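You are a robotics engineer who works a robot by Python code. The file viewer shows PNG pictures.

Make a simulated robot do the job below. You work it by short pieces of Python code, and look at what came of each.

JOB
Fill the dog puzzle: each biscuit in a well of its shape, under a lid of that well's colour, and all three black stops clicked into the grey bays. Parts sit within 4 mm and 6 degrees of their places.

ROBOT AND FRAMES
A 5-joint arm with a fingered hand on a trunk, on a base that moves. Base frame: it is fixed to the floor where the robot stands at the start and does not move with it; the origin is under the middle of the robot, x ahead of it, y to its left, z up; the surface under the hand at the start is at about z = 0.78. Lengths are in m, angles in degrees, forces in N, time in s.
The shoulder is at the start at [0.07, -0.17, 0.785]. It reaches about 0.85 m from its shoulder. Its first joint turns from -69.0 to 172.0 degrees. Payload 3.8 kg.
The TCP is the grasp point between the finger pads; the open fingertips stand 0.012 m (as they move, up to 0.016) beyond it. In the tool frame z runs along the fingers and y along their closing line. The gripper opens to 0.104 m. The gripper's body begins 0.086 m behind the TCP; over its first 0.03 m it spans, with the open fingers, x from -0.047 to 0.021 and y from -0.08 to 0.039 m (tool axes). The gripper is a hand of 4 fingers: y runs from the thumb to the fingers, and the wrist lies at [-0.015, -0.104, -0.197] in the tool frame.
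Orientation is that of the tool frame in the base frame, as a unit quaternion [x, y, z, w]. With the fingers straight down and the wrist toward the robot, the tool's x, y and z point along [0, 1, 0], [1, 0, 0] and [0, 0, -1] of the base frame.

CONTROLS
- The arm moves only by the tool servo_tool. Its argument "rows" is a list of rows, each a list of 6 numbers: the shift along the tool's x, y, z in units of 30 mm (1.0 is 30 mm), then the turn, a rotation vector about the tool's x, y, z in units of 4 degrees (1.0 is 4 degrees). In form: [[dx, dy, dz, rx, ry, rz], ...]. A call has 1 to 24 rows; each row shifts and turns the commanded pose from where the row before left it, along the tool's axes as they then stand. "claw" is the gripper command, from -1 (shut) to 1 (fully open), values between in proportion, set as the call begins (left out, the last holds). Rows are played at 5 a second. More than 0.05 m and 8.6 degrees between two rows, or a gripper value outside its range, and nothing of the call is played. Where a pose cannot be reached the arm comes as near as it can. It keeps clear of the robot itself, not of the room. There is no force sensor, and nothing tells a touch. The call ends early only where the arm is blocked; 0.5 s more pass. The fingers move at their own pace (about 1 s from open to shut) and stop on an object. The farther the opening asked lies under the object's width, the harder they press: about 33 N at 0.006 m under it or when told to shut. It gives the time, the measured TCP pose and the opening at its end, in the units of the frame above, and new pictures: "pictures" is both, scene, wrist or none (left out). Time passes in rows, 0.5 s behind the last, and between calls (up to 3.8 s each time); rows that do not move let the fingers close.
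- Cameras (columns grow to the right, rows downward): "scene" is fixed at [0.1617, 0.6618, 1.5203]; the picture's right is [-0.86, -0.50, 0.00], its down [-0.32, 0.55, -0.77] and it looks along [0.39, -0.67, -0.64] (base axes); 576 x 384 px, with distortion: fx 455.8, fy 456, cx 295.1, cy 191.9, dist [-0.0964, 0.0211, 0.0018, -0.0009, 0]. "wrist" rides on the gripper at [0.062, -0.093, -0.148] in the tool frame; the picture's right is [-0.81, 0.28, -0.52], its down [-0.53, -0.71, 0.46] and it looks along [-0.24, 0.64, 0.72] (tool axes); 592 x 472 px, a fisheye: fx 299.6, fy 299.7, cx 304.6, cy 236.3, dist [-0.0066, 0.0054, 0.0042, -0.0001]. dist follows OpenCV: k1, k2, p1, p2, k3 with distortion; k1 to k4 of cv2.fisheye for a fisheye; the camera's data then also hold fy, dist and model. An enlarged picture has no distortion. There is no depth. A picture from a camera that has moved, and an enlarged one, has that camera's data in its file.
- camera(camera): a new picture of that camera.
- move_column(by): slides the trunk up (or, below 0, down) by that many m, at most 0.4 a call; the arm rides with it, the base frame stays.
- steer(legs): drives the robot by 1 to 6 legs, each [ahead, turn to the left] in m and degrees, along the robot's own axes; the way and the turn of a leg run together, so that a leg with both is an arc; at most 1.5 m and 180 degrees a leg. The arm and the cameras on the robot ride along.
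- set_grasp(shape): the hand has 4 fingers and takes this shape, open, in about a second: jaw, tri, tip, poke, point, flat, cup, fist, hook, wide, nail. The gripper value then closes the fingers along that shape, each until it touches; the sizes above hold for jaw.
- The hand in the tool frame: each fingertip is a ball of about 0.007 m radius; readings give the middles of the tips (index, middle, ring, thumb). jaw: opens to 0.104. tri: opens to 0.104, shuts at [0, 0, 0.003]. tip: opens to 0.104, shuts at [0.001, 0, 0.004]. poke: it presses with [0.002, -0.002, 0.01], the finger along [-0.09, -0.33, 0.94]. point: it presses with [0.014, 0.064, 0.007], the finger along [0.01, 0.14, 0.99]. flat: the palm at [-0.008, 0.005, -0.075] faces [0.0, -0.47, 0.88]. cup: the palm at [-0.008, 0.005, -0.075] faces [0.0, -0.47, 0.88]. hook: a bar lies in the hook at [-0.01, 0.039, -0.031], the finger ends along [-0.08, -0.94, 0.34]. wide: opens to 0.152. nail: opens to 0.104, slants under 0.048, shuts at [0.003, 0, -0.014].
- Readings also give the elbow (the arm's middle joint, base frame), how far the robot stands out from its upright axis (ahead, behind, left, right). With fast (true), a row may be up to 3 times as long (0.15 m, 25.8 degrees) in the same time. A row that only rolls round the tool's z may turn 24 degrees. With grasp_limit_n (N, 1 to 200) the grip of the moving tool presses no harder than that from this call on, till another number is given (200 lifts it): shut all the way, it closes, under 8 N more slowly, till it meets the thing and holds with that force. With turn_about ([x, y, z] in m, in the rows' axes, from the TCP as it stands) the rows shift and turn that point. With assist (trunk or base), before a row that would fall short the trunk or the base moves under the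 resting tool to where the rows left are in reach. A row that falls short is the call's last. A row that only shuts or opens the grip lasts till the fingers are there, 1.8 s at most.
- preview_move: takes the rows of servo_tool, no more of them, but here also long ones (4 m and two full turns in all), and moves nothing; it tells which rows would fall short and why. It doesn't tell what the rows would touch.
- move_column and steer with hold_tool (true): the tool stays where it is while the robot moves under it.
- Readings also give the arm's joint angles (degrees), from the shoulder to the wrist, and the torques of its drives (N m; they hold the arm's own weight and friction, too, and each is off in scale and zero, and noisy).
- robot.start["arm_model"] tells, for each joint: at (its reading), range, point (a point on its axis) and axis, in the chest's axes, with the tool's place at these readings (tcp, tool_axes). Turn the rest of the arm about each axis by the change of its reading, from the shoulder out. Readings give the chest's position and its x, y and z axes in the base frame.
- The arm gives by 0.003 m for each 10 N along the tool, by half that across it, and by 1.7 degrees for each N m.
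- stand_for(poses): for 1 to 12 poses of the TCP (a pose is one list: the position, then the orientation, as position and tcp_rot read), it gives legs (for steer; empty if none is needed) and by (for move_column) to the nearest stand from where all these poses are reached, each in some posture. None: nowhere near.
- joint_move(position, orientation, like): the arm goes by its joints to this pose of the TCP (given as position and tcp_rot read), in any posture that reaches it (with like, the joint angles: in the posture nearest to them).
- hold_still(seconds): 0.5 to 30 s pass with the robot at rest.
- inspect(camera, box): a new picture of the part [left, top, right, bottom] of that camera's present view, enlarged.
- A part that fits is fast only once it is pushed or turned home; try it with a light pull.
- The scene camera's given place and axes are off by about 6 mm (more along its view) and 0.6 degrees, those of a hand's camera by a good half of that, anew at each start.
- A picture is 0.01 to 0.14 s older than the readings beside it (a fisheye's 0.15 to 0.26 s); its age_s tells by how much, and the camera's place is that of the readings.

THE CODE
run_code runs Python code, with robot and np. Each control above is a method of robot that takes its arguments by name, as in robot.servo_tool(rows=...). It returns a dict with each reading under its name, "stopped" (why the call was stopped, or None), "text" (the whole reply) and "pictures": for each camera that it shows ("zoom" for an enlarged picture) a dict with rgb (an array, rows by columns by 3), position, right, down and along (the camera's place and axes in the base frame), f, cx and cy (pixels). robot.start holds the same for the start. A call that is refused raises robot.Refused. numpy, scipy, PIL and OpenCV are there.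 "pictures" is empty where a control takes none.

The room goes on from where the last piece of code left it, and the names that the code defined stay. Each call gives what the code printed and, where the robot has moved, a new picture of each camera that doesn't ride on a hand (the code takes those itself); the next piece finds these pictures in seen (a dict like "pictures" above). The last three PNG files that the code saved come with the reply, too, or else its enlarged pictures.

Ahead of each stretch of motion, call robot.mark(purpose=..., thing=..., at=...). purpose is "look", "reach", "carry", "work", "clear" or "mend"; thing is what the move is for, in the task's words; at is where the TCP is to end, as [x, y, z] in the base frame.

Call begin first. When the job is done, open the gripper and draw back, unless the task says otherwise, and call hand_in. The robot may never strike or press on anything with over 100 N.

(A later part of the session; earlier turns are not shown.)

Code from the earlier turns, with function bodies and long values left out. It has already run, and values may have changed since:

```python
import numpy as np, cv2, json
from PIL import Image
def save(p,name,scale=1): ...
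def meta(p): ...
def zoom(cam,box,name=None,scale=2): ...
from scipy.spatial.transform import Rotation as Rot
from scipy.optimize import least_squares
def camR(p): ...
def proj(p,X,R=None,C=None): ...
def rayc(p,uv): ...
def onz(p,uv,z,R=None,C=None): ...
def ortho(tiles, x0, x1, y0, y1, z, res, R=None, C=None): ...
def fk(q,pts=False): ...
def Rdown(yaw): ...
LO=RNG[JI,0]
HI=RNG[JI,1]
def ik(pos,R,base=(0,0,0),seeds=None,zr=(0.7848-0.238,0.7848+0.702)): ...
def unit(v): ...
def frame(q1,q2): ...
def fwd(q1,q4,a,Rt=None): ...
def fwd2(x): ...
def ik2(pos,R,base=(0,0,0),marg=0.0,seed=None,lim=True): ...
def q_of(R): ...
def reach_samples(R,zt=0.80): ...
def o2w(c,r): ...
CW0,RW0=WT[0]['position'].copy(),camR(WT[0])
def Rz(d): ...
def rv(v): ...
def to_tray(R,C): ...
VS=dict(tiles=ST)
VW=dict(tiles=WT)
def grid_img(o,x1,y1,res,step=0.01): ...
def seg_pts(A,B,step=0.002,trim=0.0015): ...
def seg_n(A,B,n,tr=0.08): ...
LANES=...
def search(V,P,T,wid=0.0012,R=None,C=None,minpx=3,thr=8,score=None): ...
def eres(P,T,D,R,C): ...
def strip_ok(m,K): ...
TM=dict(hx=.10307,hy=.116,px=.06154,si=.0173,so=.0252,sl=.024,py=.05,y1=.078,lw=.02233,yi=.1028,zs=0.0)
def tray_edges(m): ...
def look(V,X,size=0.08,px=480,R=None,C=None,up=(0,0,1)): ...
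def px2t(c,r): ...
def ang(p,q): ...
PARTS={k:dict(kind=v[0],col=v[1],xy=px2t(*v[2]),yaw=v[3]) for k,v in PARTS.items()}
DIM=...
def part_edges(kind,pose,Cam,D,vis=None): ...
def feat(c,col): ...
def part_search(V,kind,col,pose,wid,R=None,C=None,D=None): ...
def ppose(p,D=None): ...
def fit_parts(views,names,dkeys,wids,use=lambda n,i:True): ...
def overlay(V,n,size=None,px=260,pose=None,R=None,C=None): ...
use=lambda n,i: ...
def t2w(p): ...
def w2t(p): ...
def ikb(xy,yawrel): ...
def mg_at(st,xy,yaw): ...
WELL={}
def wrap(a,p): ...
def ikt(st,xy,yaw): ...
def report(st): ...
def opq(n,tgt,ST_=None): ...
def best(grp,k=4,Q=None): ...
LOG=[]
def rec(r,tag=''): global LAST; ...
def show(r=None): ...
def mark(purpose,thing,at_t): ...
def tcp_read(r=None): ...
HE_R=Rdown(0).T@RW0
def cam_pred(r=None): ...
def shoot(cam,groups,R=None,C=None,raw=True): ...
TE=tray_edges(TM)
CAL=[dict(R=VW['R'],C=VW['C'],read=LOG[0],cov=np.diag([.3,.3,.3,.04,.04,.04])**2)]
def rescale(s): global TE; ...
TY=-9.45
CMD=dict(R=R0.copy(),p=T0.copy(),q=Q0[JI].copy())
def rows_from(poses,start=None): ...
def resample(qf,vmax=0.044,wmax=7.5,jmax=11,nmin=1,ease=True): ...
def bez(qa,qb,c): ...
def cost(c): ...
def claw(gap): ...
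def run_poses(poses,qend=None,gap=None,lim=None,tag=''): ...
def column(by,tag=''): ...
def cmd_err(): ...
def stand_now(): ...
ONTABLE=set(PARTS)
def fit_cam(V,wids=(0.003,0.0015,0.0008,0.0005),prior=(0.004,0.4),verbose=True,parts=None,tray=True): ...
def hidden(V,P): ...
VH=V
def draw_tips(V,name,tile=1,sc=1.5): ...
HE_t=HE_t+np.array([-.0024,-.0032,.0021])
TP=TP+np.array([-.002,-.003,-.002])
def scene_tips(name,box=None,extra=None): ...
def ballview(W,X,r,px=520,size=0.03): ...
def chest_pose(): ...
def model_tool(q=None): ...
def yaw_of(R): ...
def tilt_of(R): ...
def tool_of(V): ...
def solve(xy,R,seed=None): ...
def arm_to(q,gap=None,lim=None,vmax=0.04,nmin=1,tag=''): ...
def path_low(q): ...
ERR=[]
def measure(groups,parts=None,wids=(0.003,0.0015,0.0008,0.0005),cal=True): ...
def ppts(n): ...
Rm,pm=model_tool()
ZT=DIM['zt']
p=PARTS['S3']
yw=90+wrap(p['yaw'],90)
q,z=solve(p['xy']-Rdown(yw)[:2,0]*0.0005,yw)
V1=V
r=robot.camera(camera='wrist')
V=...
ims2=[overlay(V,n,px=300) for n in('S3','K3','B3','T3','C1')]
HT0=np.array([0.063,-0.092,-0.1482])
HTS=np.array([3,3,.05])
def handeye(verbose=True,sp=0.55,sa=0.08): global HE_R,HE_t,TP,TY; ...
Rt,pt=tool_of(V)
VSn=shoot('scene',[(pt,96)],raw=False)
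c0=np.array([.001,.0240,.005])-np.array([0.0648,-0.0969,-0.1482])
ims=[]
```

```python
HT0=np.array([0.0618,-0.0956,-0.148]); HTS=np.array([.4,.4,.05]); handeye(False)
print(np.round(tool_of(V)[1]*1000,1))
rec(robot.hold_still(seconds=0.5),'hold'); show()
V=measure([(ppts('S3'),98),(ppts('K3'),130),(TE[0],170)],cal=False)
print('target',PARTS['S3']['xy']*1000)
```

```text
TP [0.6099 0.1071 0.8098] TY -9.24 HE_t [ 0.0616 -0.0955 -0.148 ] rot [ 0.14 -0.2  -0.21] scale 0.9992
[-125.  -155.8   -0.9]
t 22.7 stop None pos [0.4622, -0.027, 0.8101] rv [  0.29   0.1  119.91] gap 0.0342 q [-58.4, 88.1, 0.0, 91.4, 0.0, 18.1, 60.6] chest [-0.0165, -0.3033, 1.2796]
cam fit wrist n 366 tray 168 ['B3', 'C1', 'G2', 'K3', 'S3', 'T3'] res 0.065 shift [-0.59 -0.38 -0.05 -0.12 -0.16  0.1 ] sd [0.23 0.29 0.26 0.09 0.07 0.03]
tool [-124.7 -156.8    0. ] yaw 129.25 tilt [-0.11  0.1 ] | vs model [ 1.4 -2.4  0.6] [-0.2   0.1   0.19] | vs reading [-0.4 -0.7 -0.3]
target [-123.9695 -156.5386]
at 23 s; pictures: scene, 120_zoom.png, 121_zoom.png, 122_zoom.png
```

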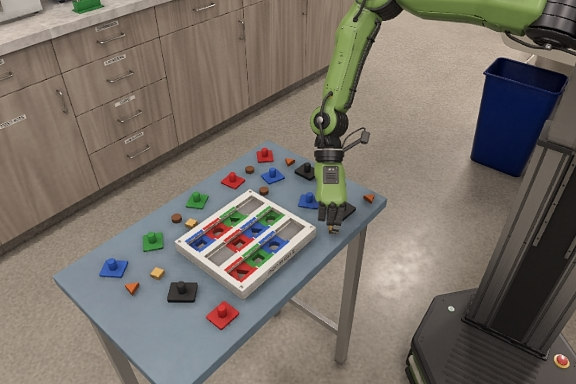

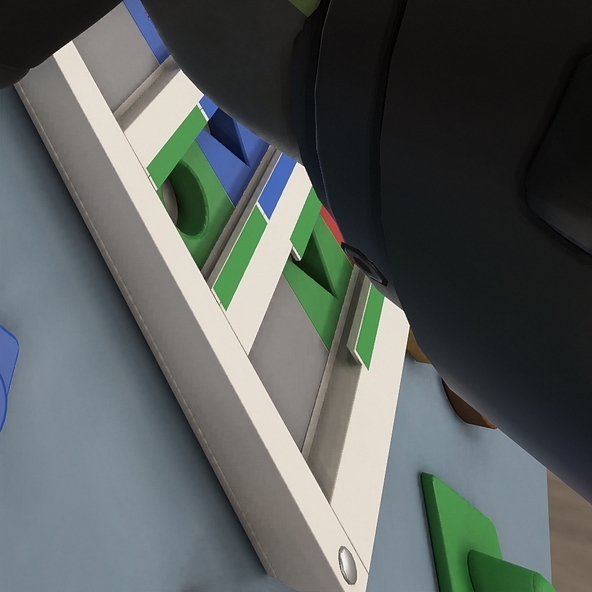

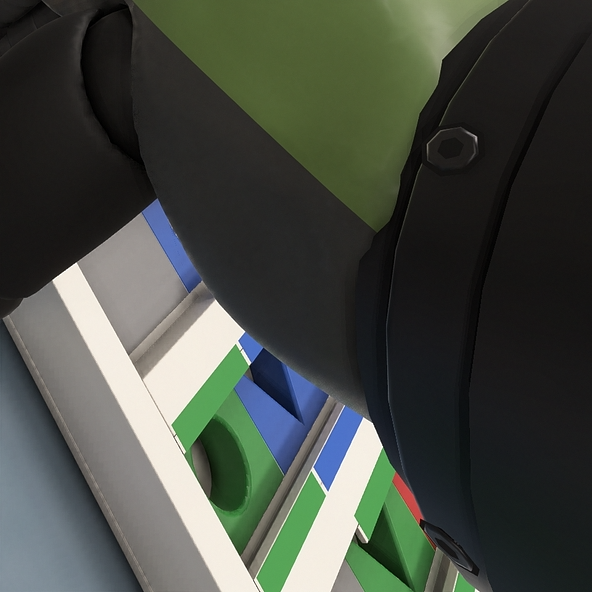

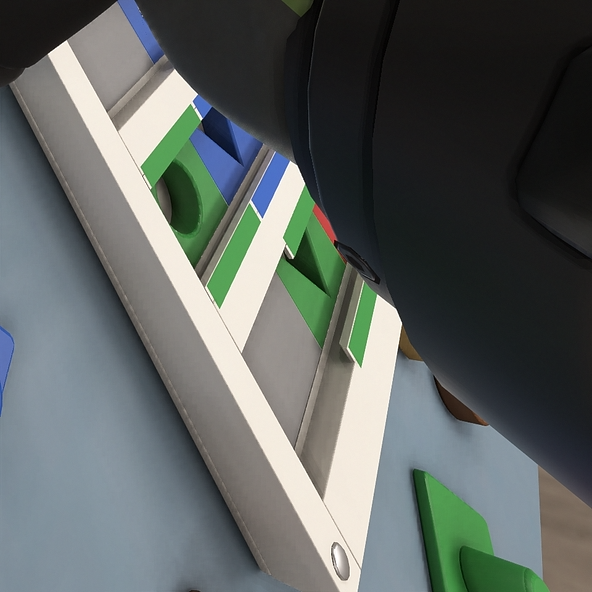

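```python
CAL[-1]={k:V[k] for k in('R','C','read','cov')}; handeye(False)
def grip(gap=None,lim=None,n=1):
    kw={} if lim is None else dict(grasp_limit_n=lim)
    r=rec(robot.servo_tool(rows=[[0,0,0,0,0,0]]*n,claw=-1 if gap is None else claw(gap),**kw),'grip'); LAST['cmd']=(CMD['R'].copy(),CMD['p'].copy())
    print('grip: t',r['t'],'gap',r['finger_gap'],'tips',r['fingertips'],r['stopped']); return r
def settle(s=0.5): rec(robot.hold_still(seconds=s),'hold')
column(ZT+0.0115-tool_of(V)[1][2]); grip(None,6)
ONTABLE.discard('S3')
V=measure([(ppts('S3'),98),(ppts('K3'),130),(TE[0],170)])
VSn=shoot('scene',[(V['pt'],96)],raw=False)
Image.fromarray(np.hstack([overlay(V,'S3',0.06,600),overlay(VSn,'S3',0.06,600)])).save('a.png')
```

```text
TP [0.6101 0.1076 0.8094] TY -9.23 HE_t [ 0.0618 -0.0955 -0.148 ] rot [ 0.15 -0.2  -0.21] scale 0.9995
grip: t 24.8 gap 0.0202 tips [[0.0001, 0.0142, 0.003], [-0.0089, -0.0044, -0.0494], [-0.0252, -0.0075, -0.0584], [0.0009, -0.0181, 0.0034]] None
cam fit wrist n 266 tray 128 ['B3', 'G2', 'K3', 'T3'] res 0.062 shift [ 1.07 -1.19 -0.31  0.02 -0.01  0.11] sd [0.26 0.4  0.26 0.14 0.09 0.03]
tool [-125.2 -156.7  -15.9] yaw 129.25 tilt [0.03 0.25] | vs model [ 0.7 -1.6  0.5] [-0.05  0.23  0.2 ] | vs reading [ 0.9 -1.2 -0.3]
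at 25 s; pictures: scene, a.png
```

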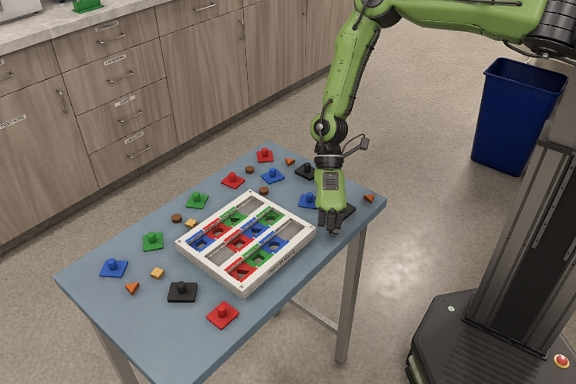

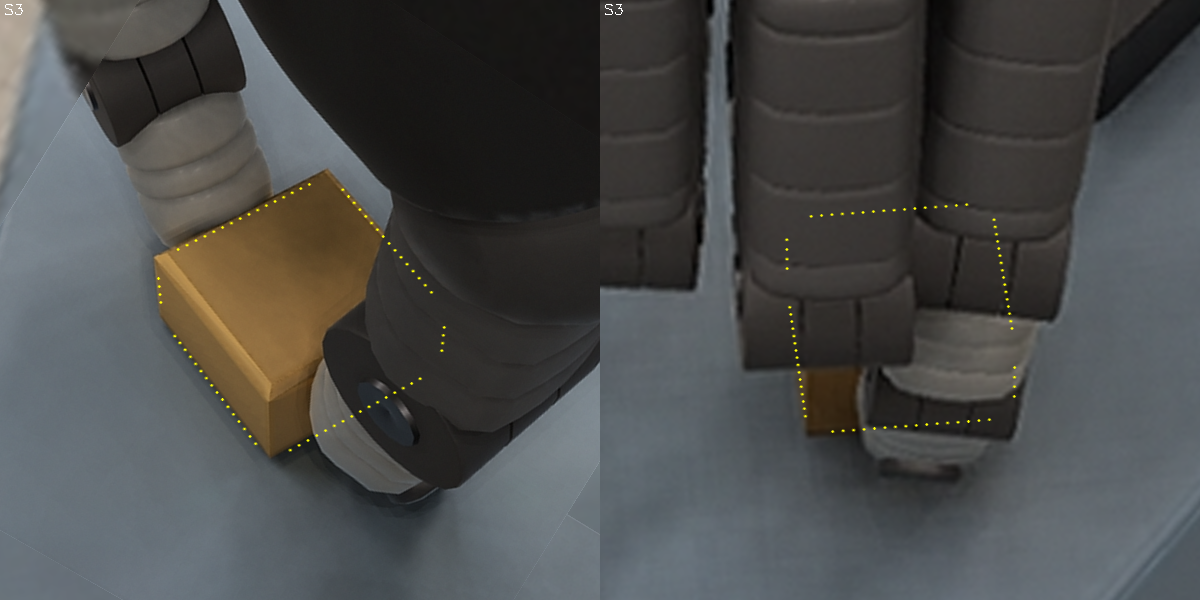

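```python
def well_edges(w,Cam,d,vis=None):
    c=np.r_[w['xy'],0]+[d.get(w['sh']+'X',0),0,0]; Cv=Cam if vis is None else vis
    if w['sh']=='ro':
        th=np.radians(np.arange(0,360,10)); N=np.c_[np.cos(th),np.sin(th),0*th]; P=c+d['ro']*N; T=np.c_[-N[:,1],N[:,0],0*th]
    else:
        n=4 if w['sh']=='sq' else 3; r=d[w['sh']]; h=r*np.tan(np.pi/n); P=[];T=[];N=[]
        for i in range(n):
            a=np.pi+2*np.pi*i/n; m=np.array([np.cos(a),np.sin(a),0]); t=np.array([-m[1],m[0],0])
            for s in np.linspace(-.85,.85,14): P.append(c+r*m+s*h*t);T.append(t);N.append(m)
        P,T,N=map(np.array,(P,T,N))
    near=((Cv-P)*N).sum(1)>0; P[:,2]=np.where(near,d['zr'],d['zb']); return P,T,near
WD=dict(sq=.0111,ro=.0126,tr=.009,trX=-.003,sqX=0.,roX=0.,zr=-.0105,zb=-.023)
for wid in(0.0012,0.0007):
    Ms=[]
    for W in(VW,VS):
        for k,w in WELL.items():
            P,T,near=well_edges(w,W['C'],WD); m=search(W,P,T,wid,thr=4); fa,fb=feat(m['ca'],w['col']),feat(m['cb'],w['col'])
            ok=m['ok']&(fa>0.15)&(fb<0.09); Ms.append((W,w,m,ok))
    ks=list(WD)
    def f(x):
        d=dict(zip(ks,x/1000)); r=[]
        for W,w,m,ok in Ms:
            P,T,_=well_edges(w,W['C'],d); r.append(eres(P[ok],T[ok],m['D'][ok],W['R'],W['C']))
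        return np.concatenate(r+[[(x[6]+10.5)*2]])
    r=least_squares(f,np.array([WD[k] for k in ks])*1000,loss='cauchy',f_scale=.15); WD=dict(zip(ks,r.x/1000))
    print([int(a[3].sum()) for a in Ms],np.median(np.abs(r.fun)),dict(zip(ks,np.round(r.x,2))))
# height of the lane floor from the colour patches' borders
P=[];T=[]
for li,ws,sg in LANES:
    for k in(1,2,3):
        p,t=seg_n((li*TM['px']-.008,sg*(TM['y1']-(k-.5)*TM['py']),0),(li*TM['px']+.015,sg*(TM['y1']-(k-.5)*TM['py']),0),10); P.append(p);T.append(t)
P=np.vstack(P);T=np.vstack(T); ms=[search(W,P+[0,0,-.0096],T,0.001) for W in(VW,VS)]
r=least_squares(lambda x:np.concatenate([eres(P[m['ok']]+[0,0,x[0]/1000],T[m['ok']],m['D'][m['ok']],W['R'],W['C']) for W,m in zip((VW,VS),ms)]),[-9.6],loss='cauchy',f_scale=.15); print('floor',r.x,np.median(np.abs(r.fun)))
ZF=r.x[0]/1000; print({k:round(v*1000,2) for k,v in TM.items()})
```

```text
[0, 0, 0, 0, 0, 0, 0, 0, 0, 0, 0, 0, 1, 0, 0, 0, 0, 0] 6.86637786353834e-08 {'sq': np.float64(11.1), 'ro': np.float64(13.04), 'tr': np.float64(9.0), 'trX': np.float64(-3.0), 'sqX': np.float64(0.0), 'roX': np.float64(-0.28), 'zr': np.float64(-10.5), 'zb': np.float64(-22.94)}
[0, 0, 0, 0, 0, 0, 0, 0, 0, 0, 0, 0, 1, 0, 0, 0, 0, 0] 1.08185719055385e-07 {'sq': np.float64(11.1), 'ro': np.float64(13.16), 'tr': np.float64(9.0), 'trX': np.float64(-3.0), 'sqX': np.float64(0.0), 'roX': np.float64(-0.36), 'zr': np.float64(-10.5), 'zb': np.float64(-22.93)}
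floor [-10.4853] 0.058415918712202086
{'hx': 103.94, 'hy': 116.99, 'px': 62.06, 'si': 17.47, 'so': 25.41, 'sl': 24.22, 'py': 50.5, 'y1': 78.56, 'lw': 22.52, 'yi': 103.71, 'zs': 0.0}
at 25 s; pictures: none, as the robot has not moved
```

```python
WD=dict(sq=.0111,ro=.0126,tr=.009,trX=-.003,sqX=0.,roX=0.,zr=-.011,zb=-.0235)
for wid in(0.0015,0.001,0.0007):
    Ms=[]
    for W in(VW,VS):
        for k,w in WELL.items():
            P,T,near=well_edges(w,W['C'],WD); m=search(W,P,T,wid,thr=4); fa,fb=feat(m['ca'],w['col']),feat(m['cb'],w['col'])
            Pz=P+(W['C']-P)*((0-P[:,2])/(W['C'][2]-P[:,2]))[:,None]
            ok=m['ok']&(np.maximum(fa,fb)>0.15)&(np.minimum(fa,fb)<0.12)&(np.abs(Pz[:,0]-w['xy'][0])<0.0165); Ms.append((W,w,m,ok))
    def f(x):
        d=dict(zip(ks,x/1000)); r=[]
        for W,w,m,ok in Ms:
            P,T,_=well_edges(w,W['C'],d); r.append(eres(P[ok],T[ok],m['D'][ok],W['R'],W['C']))
        return np.concatenate(r+[[(x[6]+11)*.5]])
    r=least_squares(f,np.array([WD[k] for k in ks])*1000,loss='cauchy',f_scale=.15); WD=dict(zip(ks,r.x/1000))
    print([int(a[3].sum()) for a in Ms],np.median(np.abs(r.fun)),{k:round(float(v),2) for k,v in zip(ks,r.x)})
ims=[]
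for k in[(0,1),(0,2),(-1,2)]:
    im,pr=look(VW,np.r_[WELL[k]['xy'],-.012],0.045,480); im=im.copy()
    for u in pr(well_edges(WELL[k],VW['C'],WD)[0]): cv2.circle(im,(int(round(u[0])),int(round(u[1]))),1,(255,255,0),-1)
    ims.append(im)
Image.fromarray(np.hstack(ims)).save('a.png')
```

```text
[43, 28, 23, 21, 28, 47, 29, 33, 21, 19, 14, 10, 16, 12, 22, 14, 24, 18] 0.054668910026883386 {'sq': 11.37, 'ro': 12.8, 'tr': 9.14, 'trX': -2.97, 'sqX': 0.04, 'roX': -0.01, 'zr': -11.46, 'zb': -24.38}
[43, 29, 23, 21, 28, 47, 29, 31, 21, 19, 13, 10, 15, 12, 21, 14, 22, 18] 0.05471402672510052 {'sq': 11.38, 'ro': 12.8, 'tr': 9.14, 'trX': -2.96, 'sqX': 0.05, 'roX': -0.0, 'zr': -11.49, 'zb': -24.39}
[43, 29, 23, 21, 28, 47, 29, 30, 21, 19, 13, 10, 15, 12, 21, 14, 22, 18] 0.05441208524412386 {'sq': 11.37, 'ro': 12.8, 'tr': 9.14, 'trX': -2.96, 'sqX': 0.05, 'roX': -0.0, 'zr': -11.49, 'zb': -24.39}
at 25 s; pictures: a.png
```

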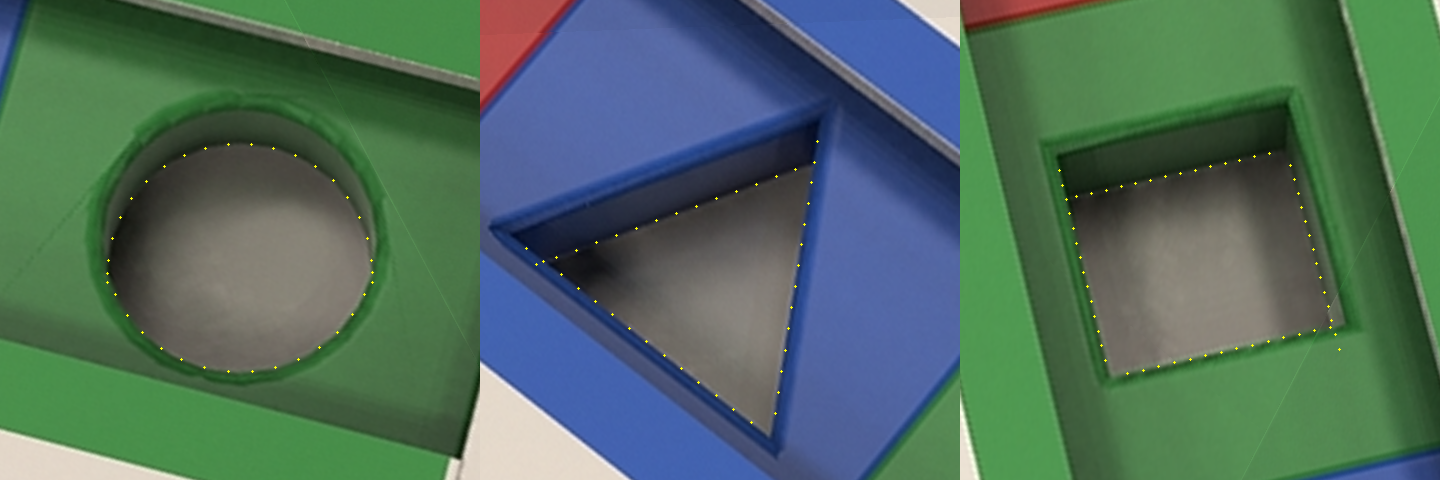

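```python
for w in WELL.values():
    w['c']=w['xy']+([-0.003,0] if w['sh']=='tr' else [0,0])
def chroma(c): c=c+4.0; return c/c.sum(-1,keepdims=True)
PROTO={'y':(.50,.35,.15),'o':(.61,.28,.11),'n':(.53,.30,.17),'r':(.69,.155,.155),'g':(.22,.55,.23),'b':(.16,.27,.57)}
def held_pose(V,H): Rt,pt=tool_of(V); return Rt@H['R'],pt+Rt@H['t']
def fit_held(views,H,wids=(0.002,0.001,0.0005),sp=(3,3,0.7),sa=(2,2,6),verbose=True,Vw=None):
    """H: the part's bottom centre in the tool frame. views[0] is the wrist view that gives the tool pose"""
    p=PARTS[H['n']]; kind,col=p['kind'],p['col']; Rt,pt=tool_of(views[0]); x=np.zeros(6)
    pose=lambda x:(Rt@rv(x[3:])@H['R'],pt+Rt@(H['t']+x[:3]/1000))
    for wid in wids:
        Ms=[]
        for W in views:
            P,T,K,c=part_edges(kind,pose(x),W['C'],DIM); m=search(W,P,T,wid,thr=2.0)
            if col=='k':
                la,lb=m['ca'].mean(1),m['cb'].mean(1); lo=np.where((la<lb)[:,None],m['ca'],m['cb'])
                ok=(np.minimum(la,lb)<80)&(np.maximum(la,lb)>1.35*np.minimum(la,lb)+5)&(np.abs(chroma(lo)-1/3).max(1)<0.06)&np.char.startswith(K,'p')
            else:
                da,db=[np.linalg.norm(chroma(m[k])-PROTO[col],axis=1) for k in('ca','cb')]
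                ok=(np.minimum(da,db)<0.1)&(np.maximum(da,db)>np.minimum(da,db)+0.06)
            ok&=m['ok']&(K!='x')&~occl(W,P,Rt,pt,views[0]['read']); Ms.append((W,m,ok,c))
        def f(x):
            r=[]
            for W,m,ok,c in Ms:
                P,T,_,_=part_edges(kind,pose(x),W['C'],DIM,c); r.append(eres(P[ok],T[ok],m['D'][ok],W['R'],W['C'])*(1 if W['cam']=='wrist' else .5))
            r=np.concatenate(r); s=max(0.1,wid*200); r=np.sign(r)*s*np.sqrt(np.log1p((r/s)**2))
            return np.r_[r,0.3*x[:3]/sp,0.3*x[3:]/sa]
        r=least_squares(f,x); x=r.x
    sd=np.sqrt(np.diag(np.linalg.inv(r.jac.T@r.jac)))*0.3
    H2=dict(n=H['n'],R=rv(x[3:])@H['R'],t=H['t']+x[:3]/1000,cnt=int((np.abs(r.fun[:-6])<.15).sum()))
    if verbose: print('held',H['n'],'n',[int(a[2].sum()) for a in Ms],'good',H2['cnt'],'res %.3f'%(np.median(np.abs(r.fun[:-6])) if len(r.fun)>6 else 9),'t',np.round(H2['t']*1000,2),'change',np.round(x,2),'sd',np.round(sd,2))
    return H2
def occl(W,P,Rt,pt,read):
    """points hidden by the thumb (wrist view) or by the fingers (scene view)"""
    tips=np.array(read['fingertips']); caps=[]
    th=tips[3]; caps+=[(th,th+[0,-.012,-.018],.0085),(th+[0,-.012,-.018],th+[0,-.02,-.06],.011)]
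    for i in range(3):
        t=tips[i]
        if t[2]>-.02: caps+=[(t,t+[.002,.008,-.02],.008),(t+[.002,.008,-.02],t+[.008,.02,-.05],.0095)]
        if W['cam']=='scene' and t[2]<=-.02: caps+=[(t,t+[0,.035,.01],.011),(t+[0,.035,.01],t+[0,.04,-.04],.011)]
    Pl=(P-pt)@Rt; Cl=(W['C']-pt)@Rt; d=unit(Cl-Pl); out=np.zeros(len(P),bool)
    for a,b,r in caps:
        for s in np.linspace(0,1,7):
            c=a+(b-a)*s; al=((c-Pl)*d).sum(1); out|=(al>0.002)&(np.linalg.norm(c-Pl-al[:,None]*d,axis=1)<r)
    return out
def held_from_table(V,n):
    Rt,pt=tool_of(V); R,t=ppose(PARTS[n]); return dict(n=n,R=Rt.T@R,t=Rt.T@(t-pt))
def held_pts(H):
    R,C=cam_pred(); Rt=R@HE_R.T; pt=C-Rt@HE_t; return part_edges(PARTS[H['n']]['kind'],(Rt@H['R'],pt+Rt@H['t']),C,DIM)[0]
def part_yaw(R): return np.degrees(np.arctan2(R[1,0],R[0,0]))
PER=dict(sq=90,tr=120,lid=180,stop=180); GOAL=dict(sq=0,tr=0,lid=90,stop=90)
def place_tool(H,xy,yaw_hint):
    """tool yaw and TCP xy that put the held part on xy; and the TCP's height over the part's bottom"""
    kind=PARTS[H['n']]['kind']; yw=yaw_hint
    if kind!='ro': yw=yaw_hint+wrap(GOAL[kind]-part_yaw(Rdown(yaw_hint)@H['R']),PER[kind])
    o=Rdown(yw)@H['t']; return np.array(xy)-o[:2],yw,-o[2]
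def lift_for(q,zsafe,least=0.02):
    by=max(least,zsafe-path_low(q)); column(by); return by
H=fit_held([V],held_from_table(V,'S3'),sp=(2,2,.2),sa=(.5,.5,5))
xy,yw,dz=place_tool(H,WELL[-1,2]['c'],90); print(xy,yw,dz)
mark('carry','square biscuit',np.r_[xy,ZF+dz])
q,z=solve(xy,yw); lift_for(q,0.026); q,z=solve(xy,yw); print(q,z)
arm_to(q); show(); column(ZF+dz+0.012-z); settle(); show()
V=measure([(held_pts(H),98),(TE[0],130)]); H=fit_held([V],H)
R,t=held_pose(V,H); print('part',np.round(t*1000,2),part_yaw(R),'well',WELL[-1,2]['c']*1000)
VSn=shoot('scene',[(V['pt'],96)],raw=False)
Image.fromarray(np.hstack([overlay(V,'S3',0.08,600,(R,t)),overlay(VSn,'S3',0.08,600,(R,t))])).save('a.png')
```

```text
held S3 n [39] good 37 res 0.052 t [-1.33 -0.3  11.55] change [-0.29  0.4  -0.02 -0.02 -0.01 -0.74] sd [0.11 0.19 0.2  0.5  0.49 0.89]
[-0.0634  0.0284] 89.46202229341483 0.011546874540846429
[-54.8302 112.7287  82.3592   3.3637 117.9772] 0.13882587652586043
t 28.1 stop None pos [0.5558, 0.1443, 0.9509] rv [ 0.18  0.   80.24] gap 0.0184 q [-54.8, 112.6, 0.0, 81.8, 0.0, 4.1, 117.9] chest [-0.0154, -0.3025, 1.3066]
t 30.6 stop None pos [0.5542, 0.1452, 0.8254] rv [ 0.09 -0.09 80.24] gap 0.0184 q [-54.8, 112.6, 0.0, 81.9, 0.0, 3.9, 117.8] chest [-0.0164, -0.3032, 1.1806]
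cam fit wrist n 501 tray 341 ['C1', 'G2', 'R3', 'S2'] res 0.075 shift [-0.09 -0.38 -1.07  0.04 -0.04  0.04] sd [0.13 0.23 0.2  0.07 0.04 0.02]
tool [-61.2  28.   15. ] yaw 89.52 tilt [ 0.15 -0.03] | vs model [ 2.2 -0.5  1.5] [ 0.14 -0.01  0.06] | vs reading [-0.  -0.2 -1. ]
held S3 n [40] good 33 res 0.074 t [-1.14 -0.16 11.3 ] change [ 0.19  0.14 -0.24 -0.31  0.16  0.41] sd [0.26 0.48 0.62 1.9  1.74 1.16]
part [-60.07  27.83   3.74] 179.64494243148783 well [-62.0636  28.064 ]
at 31 s; pictures: scene, a.png
```

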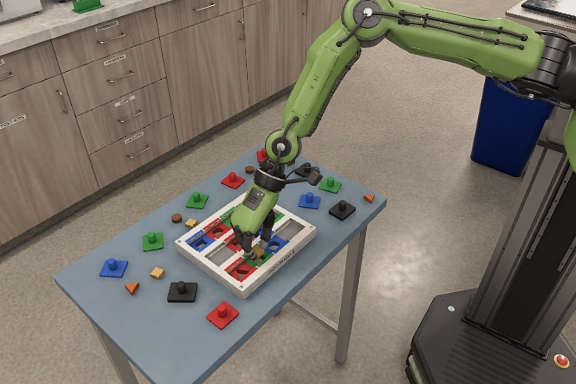

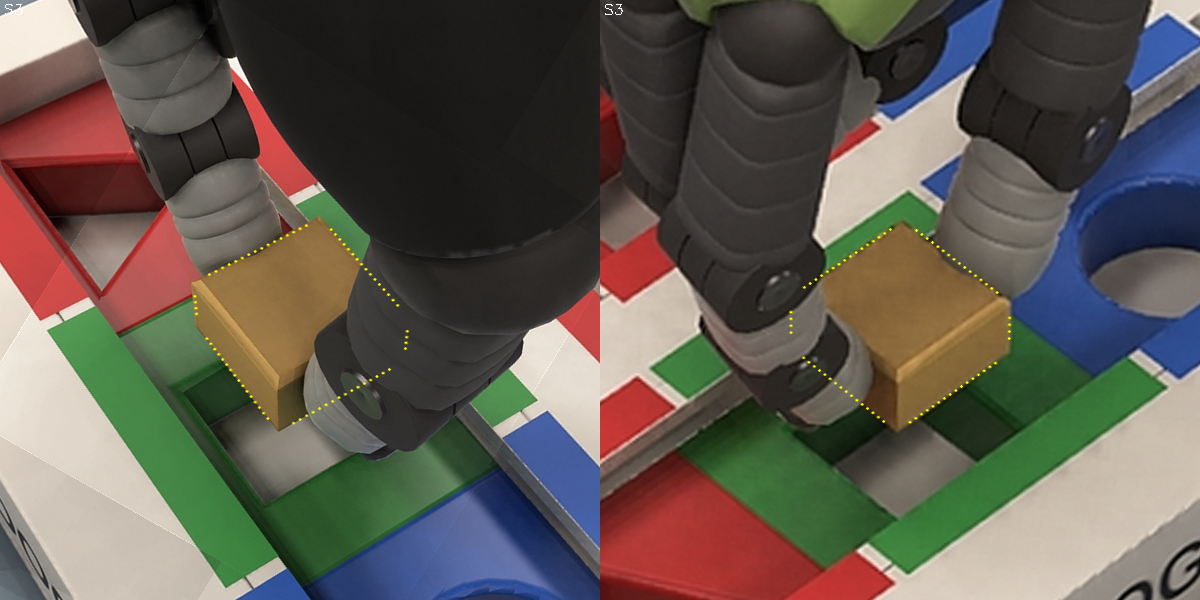

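```python
def nudge(V,dxy,dyaw=0.0,gap=None):
    """shift the TCP in the plane and turn it; returns the change of height that comes with it"""
    Rm,pm=model_tool(); q,z=solve(pm[:2]+dxy,Rz(dyaw)@Rm,seed=CMD['q']); arm_to(q,gap=gap,vmax=0.012); return z-pm[2]
def held_error(V,H,xy):
    R,t=held_pose(V,H); kind=PARTS[H['n']]['kind']; e=np.array(xy)-t[:2]; ey=0 if kind=='ro' else wrap(GOAL[kind]-part_yaw(R),PER[kind])
    print('part',np.round(t*1000,2),'to go',np.round(e*1000,2),'yaw %.2f'%ey,'tilt',np.round(np.degrees(np.arcsin(R[:2,2])),1)); return e,ey,t[2]
def pair(V,VSn,n,pose=None,size=None,name='a.png',px=500):
    size=size or (0.11 if PARTS[n]['kind'] in('lid','stop') else 0.07)
    Image.fromarray(np.hstack([overlay(W,n,size,px,pose) for W in(V,VSn)])).save(name)
H=fit_held([V,VSn],H); e,ey,zb=held_error(V,H,WELL[-1,2]['c'])
dz=nudge(V,e,ey); column(ZF-0.0003-zb-dz); settle(); show()
V=measure([(held_pts(H),98),(TE[0],130)]); VSn=shoot('scene',[(V['pt'],96)],raw=False); H=fit_held([V,VSn],H); held_error(V,H,WELL[-1,2]['c']); pair(V,VSn,'S3',held_pose(V,H))
```

```text
held S3 n [40, 46] good 80 res 0.066 t [-1.13  0.04 11.41] change [ 0.01  0.2   0.11 -0.2   0.12 -0.91] sd [0.14 0.19 0.21 1.69 1.37 0.93]
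part [-60.08  28.03   3.64] to go [-1.98  0.03] yaw -0.56 tilt [ 0.1 -0.5]
t 32.5 stop None pos [0.5525, 0.1461, 0.8105] rv [ 0.    0.   79.79] gap 0.0179 q [-55.0, 112.9, 0.0, 82.5, 0.0, 2.9, 118.5] chest [-0.0144, -0.3036, 1.1692]
cam fit wrist n 465 tray 320 ['C1', 'G2', 'R3', 'S2'] res 0.071 shift [-1.34 -1.41 -0.88  0.15 -0.11 -0.05] sd [0.13 0.21 0.22 0.07 0.05 0.03]
tool [-64.   27.7   0.6] yaw 88.97 tilt [ 0.15 -0.11] | vs model [ 1.2 -0.6  1. ] [ 0.13 -0.08  0.08] | vs reading [-1.  -1.1 -0.5]
held S3 n [32, 42] good 52 res 0.094 t [-0.79  0.34 11.55] change [ 0.34  0.3   0.14 -0.32  0.3   1.61] sd [0.17 0.19 0.21 1.68 1.4  1.04]
part [-63.16  28.1  -10.97] to go [ 1.1  -0.03] yaw 1.60 tilt [ 0.3 -0.8]
at 32 s; pictures: scene, a.png
```

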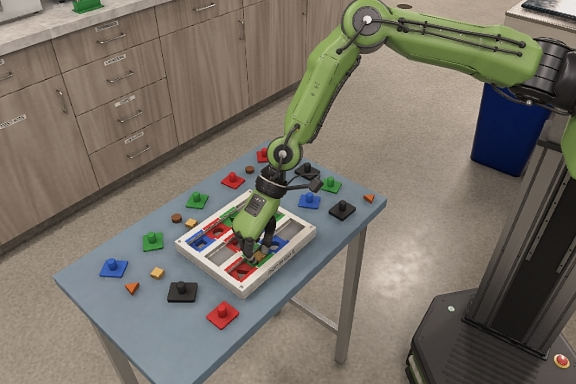

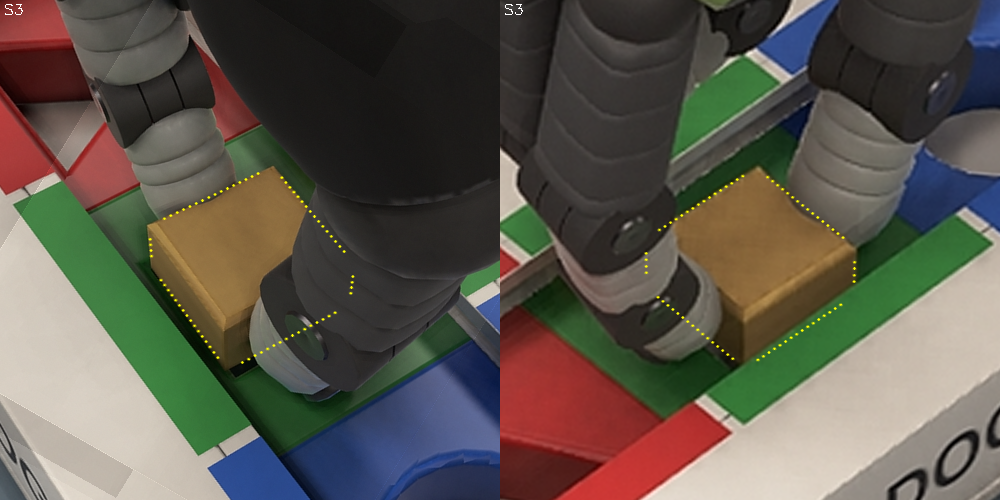

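```python
nudge(V,np.array([0.0008,0]),0.8)
V=measure([(held_pts(H),98),(TE[0],170)]); held_error(V,H,WELL[-1,2]['c'])
mark('clear','square biscuit',V['pt']+[0,0,0.04])
grip(0.029); settle()
V=shoot('wrist',[(held_pts(H),98)]); VSn=shoot('scene',[(tool_of(V)[1],96)],raw=False)
def seat(n,k): return Rz(0),np.r_[WELL[k]['c'],WD['zb']]
pair(V,VSn,'S3',seat('S3',(-1,2)))
```

```text
cam fit wrist n 439 tray 321 ['C1', 'G2', 'R3', 'S2'] res 0.084 shift [-1.84 -0.2  -0.42  0.05 -0.16 -0.55] sd [0.12 0.23 0.22 0.08 0.05 0.03]
tool [-63.9  27.6   0.6] yaw 89.16 tilt [ 0.16 -0.15] | vs model [ 0.3 -0.8 -0.4] [ 0.14 -0.13 -0.53] | vs reading [-0.5 -0.7 -0.2]
part [-63.1   28.01 -10.92] to go [1.04 0.05] yaw 1.41 tilt [ 0.2 -0.9]
grip: t 34.4 gap 0.0287 tips [[-0.0001, 0.0213, 0.0038], [-0.0083, -0.0053, -0.0489], [-0.0254, -0.0067, -0.0561], [-0.0003, -0.0217, 0.0026]] None
at 35 s; pictures: scene, a.png
```

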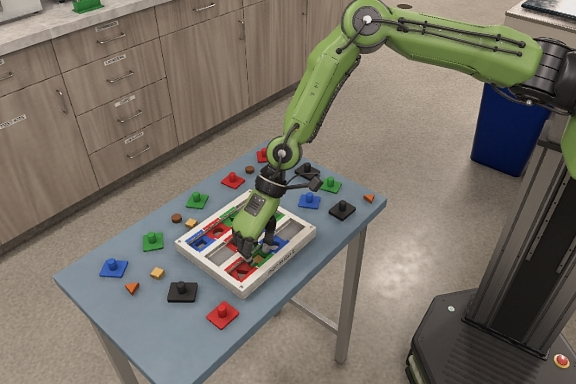

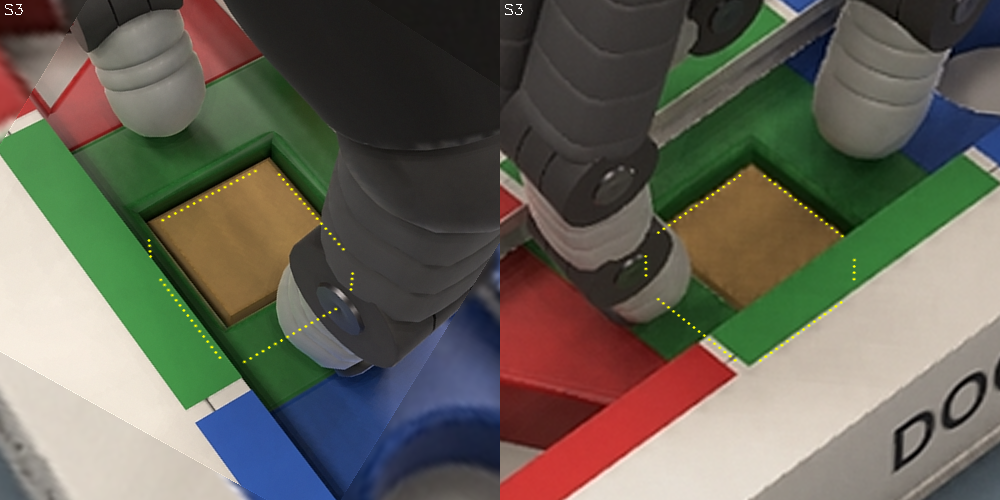

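```python
_chest_avg=chest_pose
CH={}
def freeze(prior_off=np.zeros(3)):
    Rc,pc=_chest_avg(); CH.update(R=Rc,p=pc,i=len(LOG),prior=np.array(prior_off,float)); ERR.clear()
def chest_pose(): return CH['R'],CH['p']+CH['R'][:,2]*sum(L.get('by',0) for L in LOG[CH['i']:])
freeze([0.0011,-0.0009,0.0006])
def off_pred(q):
    w=np.array([np.exp(-0.5*np.sum((e['q']-q)**2)/25**2)+0.12 for e in ERR]+[0.25])
    return (w[:,None]*np.array([e['off'] for e in ERR]+[CH['prior']])).sum(0)/w.sum()
def plan(xy,yaw):
    q,z=solve(xy,yaw); o=off_pred(q); q,z=solve(np.array(xy)-o[:2],yaw,seed=q); return q,z+o[2]
def solve_lean(pos,R,seed,wy=3.0,at=np.zeros(3)):
    """the tool point 'at' exactly on pos; the orientation as near to R as five joints allow"""
    Rc,pc=chest_pose()
    def f(q):
        p,Rq=fk(q); e=np.degrees(Rot.from_matrix(Rc@Rq@R.T).as_rotvec()); return np.r_[(pc+Rc@(p+Rq@at)-pos)*1e5,e*[1,1,wy]]
    r=least_squares(f,seed,bounds=(LO+.5,HI-.5)); assert np.abs(r.fun[:3]).max()<20,r.fun; return r.x
def shift(d,dyaw=0.0,gap=None,vmax=0.012):
    Rm,pm=model_tool(); q=solve_lean(pm+d,Rz(dyaw)@Rm,CMD['q']); arm_to(q,gap=gap,vmax=vmax)
def landmarks(nmax=3):
    R,C=cam_pred(); W=dict(R=R,C=C,cam='wrist'); g=[]
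    vis=~hidden(W,TE[0]); 
    if vis.sum()>30: g.append((TE[0][vis],150))
    c=[(np.linalg.norm(ppose(PARTS[n])[1]-C),n) for n in ONTABLE if (~hidden(W,ppts(n))).mean()>.7]
    if vis.sum()<300: g+=[(ppts(n),130) for _,n in sorted(c)[:nmax if vis.sum()<150 else 1]]
    return g
def grasp_point(n,yaw):
    p=PARTS[n]; xy=p['xy'].copy()
    if p['kind']=='tr': xy=xy-Rdown(yaw)[:2,0]*0.002
    return xy
GZ=dict(sq=0.0115,ro=0.0115,tr=0.0115,lid=0.0235,stop=0.027)
NAME=dict(sq='square biscuit',ro='round biscuit',tr='triangular biscuit',stop='black stop')
def nm(n): p=PARTS[n]; return NAME.get(p['kind']) or dict(r='red',g='green',b='blue')[p['col']]+' lid'
def approach(n,yaw,gap,zsafe=0.028,least=0.02):
    xy=grasp_point(n,yaw); zg=ZT+GZ[PARTS[n]['kind']]; q,z=plan(xy,yaw); print('q',np.round(q,1),'z',round(z,3))
    lift_for(q,zsafe,least); mark('reach',nm(n),np.r_[xy,zg]); q,z=plan(xy,yaw); arm_to(q,gap=gap)
    V=measure([(ppts(n),98)]+landmarks()); e=xy-V['pt'][:2]; print('to go',np.round(e*1000,1),'in tool axes',np.round(V['Rt'][:2,:2].T@e*1000,1)); return V,xy,zg
def descend_grip(n,V,xy,zg,lim,tol=0.0013):
    e=xy-V['pt'][:2]; dz=0
    if np.linalg.norm(e)>tol: dz=nudge(V,e)
    column(zg-V['pt'][2]-dz); grip(None,lim); ONTABLE.discard(n)
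    V=measure([(ppts(n),98)]+landmarks()); VSn=shoot('scene',[(V['pt'],96)],raw=False)
    H=fit_held([V,VSn],held_from_table(V,n),wids=(0.003,0.0015,0.0008,0.0005),sp=(2,2,.3),sa=(1,1,6)); pair(V,VSn,n,held_pose(V,H)); return V,H
yw=90+wrap(PARTS['T2']['yaw'],120)
V,xy,zg=approach('T2',yw,0.030)
V,H=descend_grip('T2',V,xy,zg,4)
```

```text
q [-50.9  68.2  45.   38.2  76.3] z -0.132
cam fit wrist n 1124 tray 546 ['B1', 'B2', 'B3', 'C1', 'C3', 'G1', 'G2', 'G3', 'K1', 'K2', 'K3', 'R2', 'R3', 'S1', 'S2', 'T1', 'T2'] res 0.124 shift [-0.97  4.63  1.82  0.13 -0.29 -0.03] sd [0.18 0.12 0.17 0.02 0.04 0.02]
tool [ 122.4 -281.1   29.9] yaw 85.99 tilt [0.12 0.05] | vs model [-1.1  7.9  1.9] [0.11 0.05 0.4 ] | vs reading [-0.2  4.9  2.4]
to go [ 2.2 -8.9] in tool axes [-2.8 -8.7]
grip: t 42.7 gap 0.0167 tips [[0.0, 0.0175, 0.0058], [-0.0093, -0.0038, -0.047], [-0.0248, -0.0072, -0.0549], [0.0001, -0.0156, 0.003]] None
cam fit wrist n 906 tray 476 ['B1', 'B2', 'B3', 'C1', 'C3', 'G1', 'G2', 'G3', 'K1', 'K2', 'K3', 'R1', 'R2', 'S1', 'S2', 'T1'] res 0.129 shift [ 0.75 -0.07  0.5  -0.01 -0.03  0.04] sd [0.18 0.12 0.16 0.02 0.03 0.02]
tool [ 124.9 -295.1  -16.7] yaw 85.60 tilt [0.33 0.1 ] | vs model [-0.9  2.7  1.2] [0.32 0.1  0.01] | vs reading [ 0.8 -0.   0.5]
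held T2 n [27, 12] good 38 res 0.038 t [ 0.08  2.79 11.12] change [-2.55 -2.3   0.3  -0.14 -0.18 -0.66] sd [0.15 0.17 0.19 0.99 0.87 0.96]
at 43 s; pictures: scene, a.png
```

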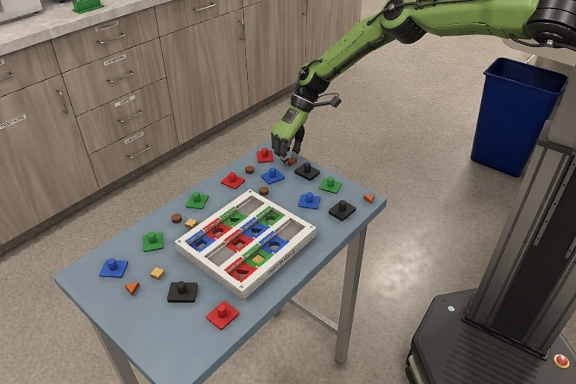

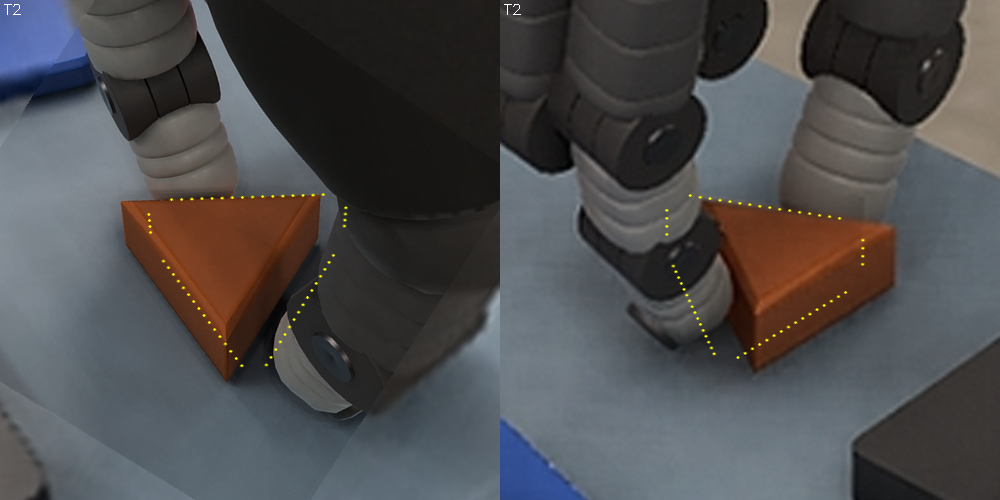

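```python
CAL.pop(-2); ERR.pop(0)
settle(); show(); print(LAST['fingertips'])
V=measure([(ppts('T2'),98)]+landmarks()); VSn=shoot('scene',[(V['pt'],96)],raw=False)
def fit_multi(views,H0,span=0.004,**kw):
    best=None
    for dx in(-span,0,span):
        for dy in(-span,0,span):
            h=fit_held(views,dict(H0,t=H0['t']+[dx,dy,0]),verbose=False,**kw)
            if best is None or h['cnt']>best['cnt']: best=h
    return fit_held(views,best,**dict(kw,wids=(0.001,0.0005)))
H0=held_from_table(V,'T2'); print('was',H0['t']*1000); H=fit_multi([V,VSn],H0,sp=(3,3,.3),sa=(1,1,8)); pair(V,VSn,'T2',held_pose(V,H),px=700)
```

```text
t 43.5 stop None pos [0.6864, -0.2043, 0.7925] rv [ 0.17 -0.17 76.22] gap 0.0 q [-50.7, 67.6, 0.0, 43.8, 0.0, 39.5, 75.8] chest [-0.0155, -0.3035, 1.2831]
[[0.0019, 0.0062, 0.0054], [-0.0093, -0.0038, -0.047], [-0.0248, -0.0072, -0.0549], [-0.0002, -0.0075, 0.0031]]
cam fit wrist n 969 tray 473 ['B1', 'B2', 'B3', 'C1', 'C3', 'G1', 'G2', 'G3', 'K1', 'K2', 'K3', 'R1', 'R2', 'S1', 'S2', 'T1'] res 0.106 shift [ 0.07 -0.17  0.33  0.01 -0.01  0.08] sd [0.17 0.13 0.16 0.02 0.03 0.02]
tool [ 125.4 -295.6  -16.5] yaw 85.54 tilt [ 0.24 -0.  ] | vs model [-0.4  2.2  1.3] [ 0.23 -0.   -0.05] | vs reading [-0.  -0.   0.4]
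was [ 3.1948  5.5555 10.9399]
held T2 n [0, 8] good 8 res 0.022 t [ 7.47  6.05 10.95] change [-0.01 -0.01 -0.   -0.   -0.    0.19] sd [2.64 1.6  0.3  1.   0.99 4.96]
at 44 s; pictures: scene, a.png
```

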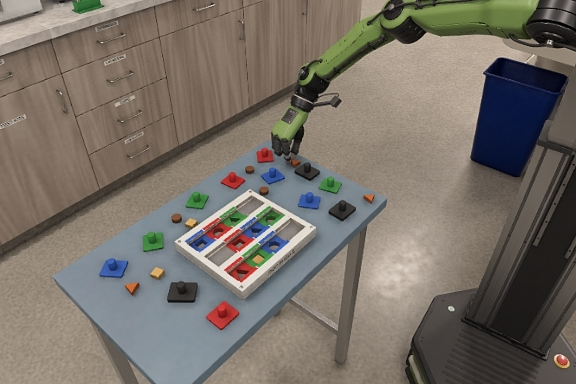

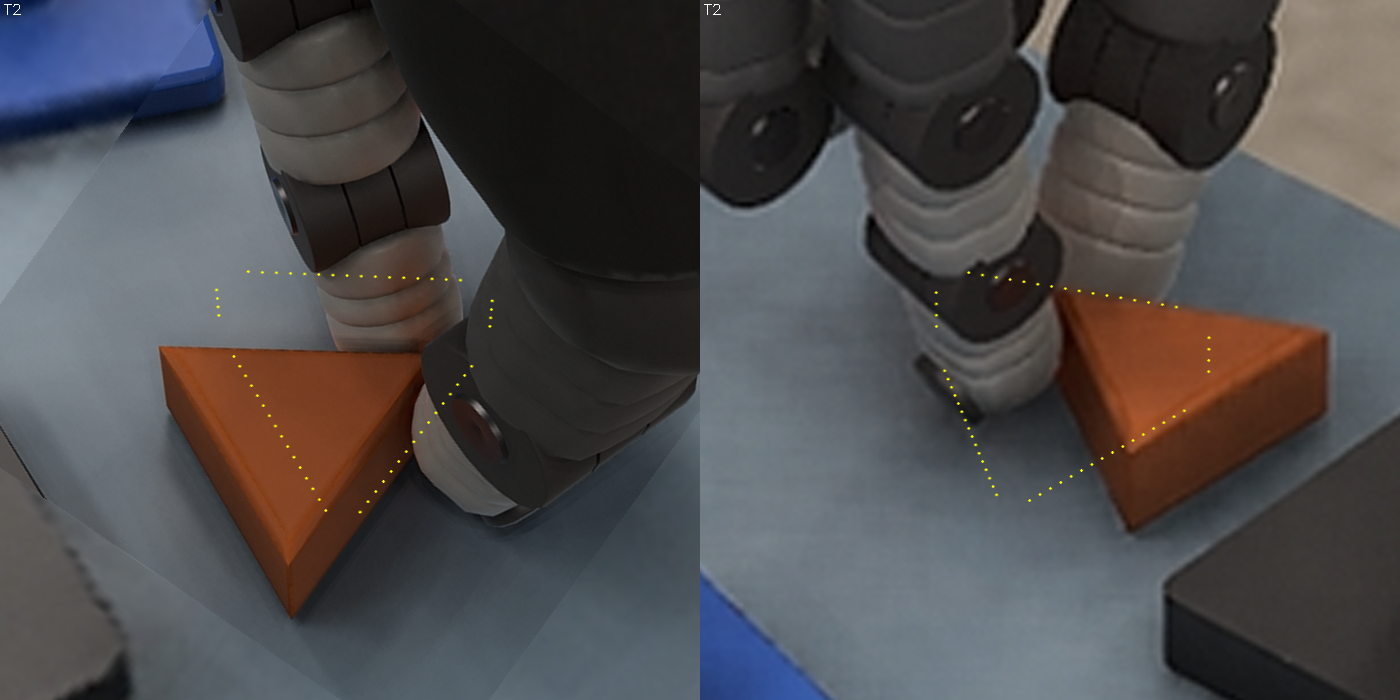

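```python
H0=held_from_table(V,'T2'); H0['t']=np.array([0.016,-0.001,H0['t'][2]]); H=fit_multi([V,VSn],H0,span=0.003,sp=(3,3,.3),sa=(.3,.3,8)); pair(V,VSn,'T2',held_pose(V,H),px=600)
R,t=held_pose(V,H); print(t,part_yaw(R),PARTS['T2'])
PARTS['T2']['xy']=t[:2].copy(); PARTS['T2']['yaw']=part_yaw(R); ONTABLE.add('T2')
Rt,pt=tool_of(V); ims=[]
for tip,r in(([0,.0066,.0045],.0066),([0,-.0073,.0032],.0073)):
    X=pt+Rt@np.array(tip); ims+= [ballview(V,X,r,400),ballview(VSn,X,r,400)]
    for W in(V,VSn): z=unit(X-W['C']); x=unit(np.cross(z,[0,0,1])); print(np.round(Rt.T@x,2),np.round(Rt.T@np.cross(z,x),2))
Image.fromarray(np.hstack(ims)).save('b.png')
stN=stand_now()
for n in('T2','T3'):
    for y in (PARTS[n]['yaw']%60+np.array([0,60,120])):
        q,g,m=ikt(stN,PARTS[n]['xy'],y); print(n,round(y,1),'index on corner' if abs(wrap(y-PARTS[n]['yaw'],120))<1 else 'thumb on corner',np.round(q[0]),np.round(g,3),np.round(m))
for k in[(1,3),(0,2)]:
    for y in(60,120):
        q,g,m=ikt(stN,WELL[k]['xy'],y); print(k,y,np.round(q[0]),np.round(g,3),np.round(m))
```

```text
held T2 n [16, 16] good 32 res 0.026 t [17.27  0.45 10.97] change [0.02 0.01 0.   0.   0.01 0.  ] sd [0.68 0.19 0.29 0.3  0.29 0.87]
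[ 0.1082 -0.2938 -0.0275] 115.16198282426923 {'kind': 'tr', 'col': 'o', 'xy': array([ 0.1226, -0.2898]), 'yaw': np.float64(115.59222504466368)}
[-0.86 -0.51 -0.  ] [ 0.4  -0.68  0.62]
[ 0.7  -0.71 -0.  ] [0.42 0.41 0.81]
[-0.82 -0.57 -0.  ] [ 0.46 -0.67  0.58]
[ 0.71 -0.7  -0.  ] [0.41 0.41 0.81]
T2 55.2 thumb on corner [-46.  60.  56.   7.  91.] [0.558] [20.]
T2 115.2 index on corner [-58.  75.  40.  62.  60.] [0.434] [8.]
T2 175.2 thumb on corner [-79.  95.  20. 106.  19.] [0.284] [-13.]
T3 18.9 index on corner [-69.  75. 130. -78. 145.] [0.462] [-3.]
T3 78.9 thumb on corner [-38.  33.  70.   1.  46.] [0.678] [-99.]
T3 138.9 index on corner [-68.  74.  90.  25.  36.] [0.525] [-2.]
(1, 3) 60 [-66. 109.  69.  -1. 140.] [0.396] [-0.]
(1, 3) 120 [-51. 108.  40.  65.  89.] [0.231] [15.]
(0, 2) 60 [-67. 111.  82. -15. 143.] [0.422] [-1.]
(0, 2) 120 [-52. 104.  62.  43.  85.] [0.331] [14.]
at 44 s; pictures: a.png, b.png
```

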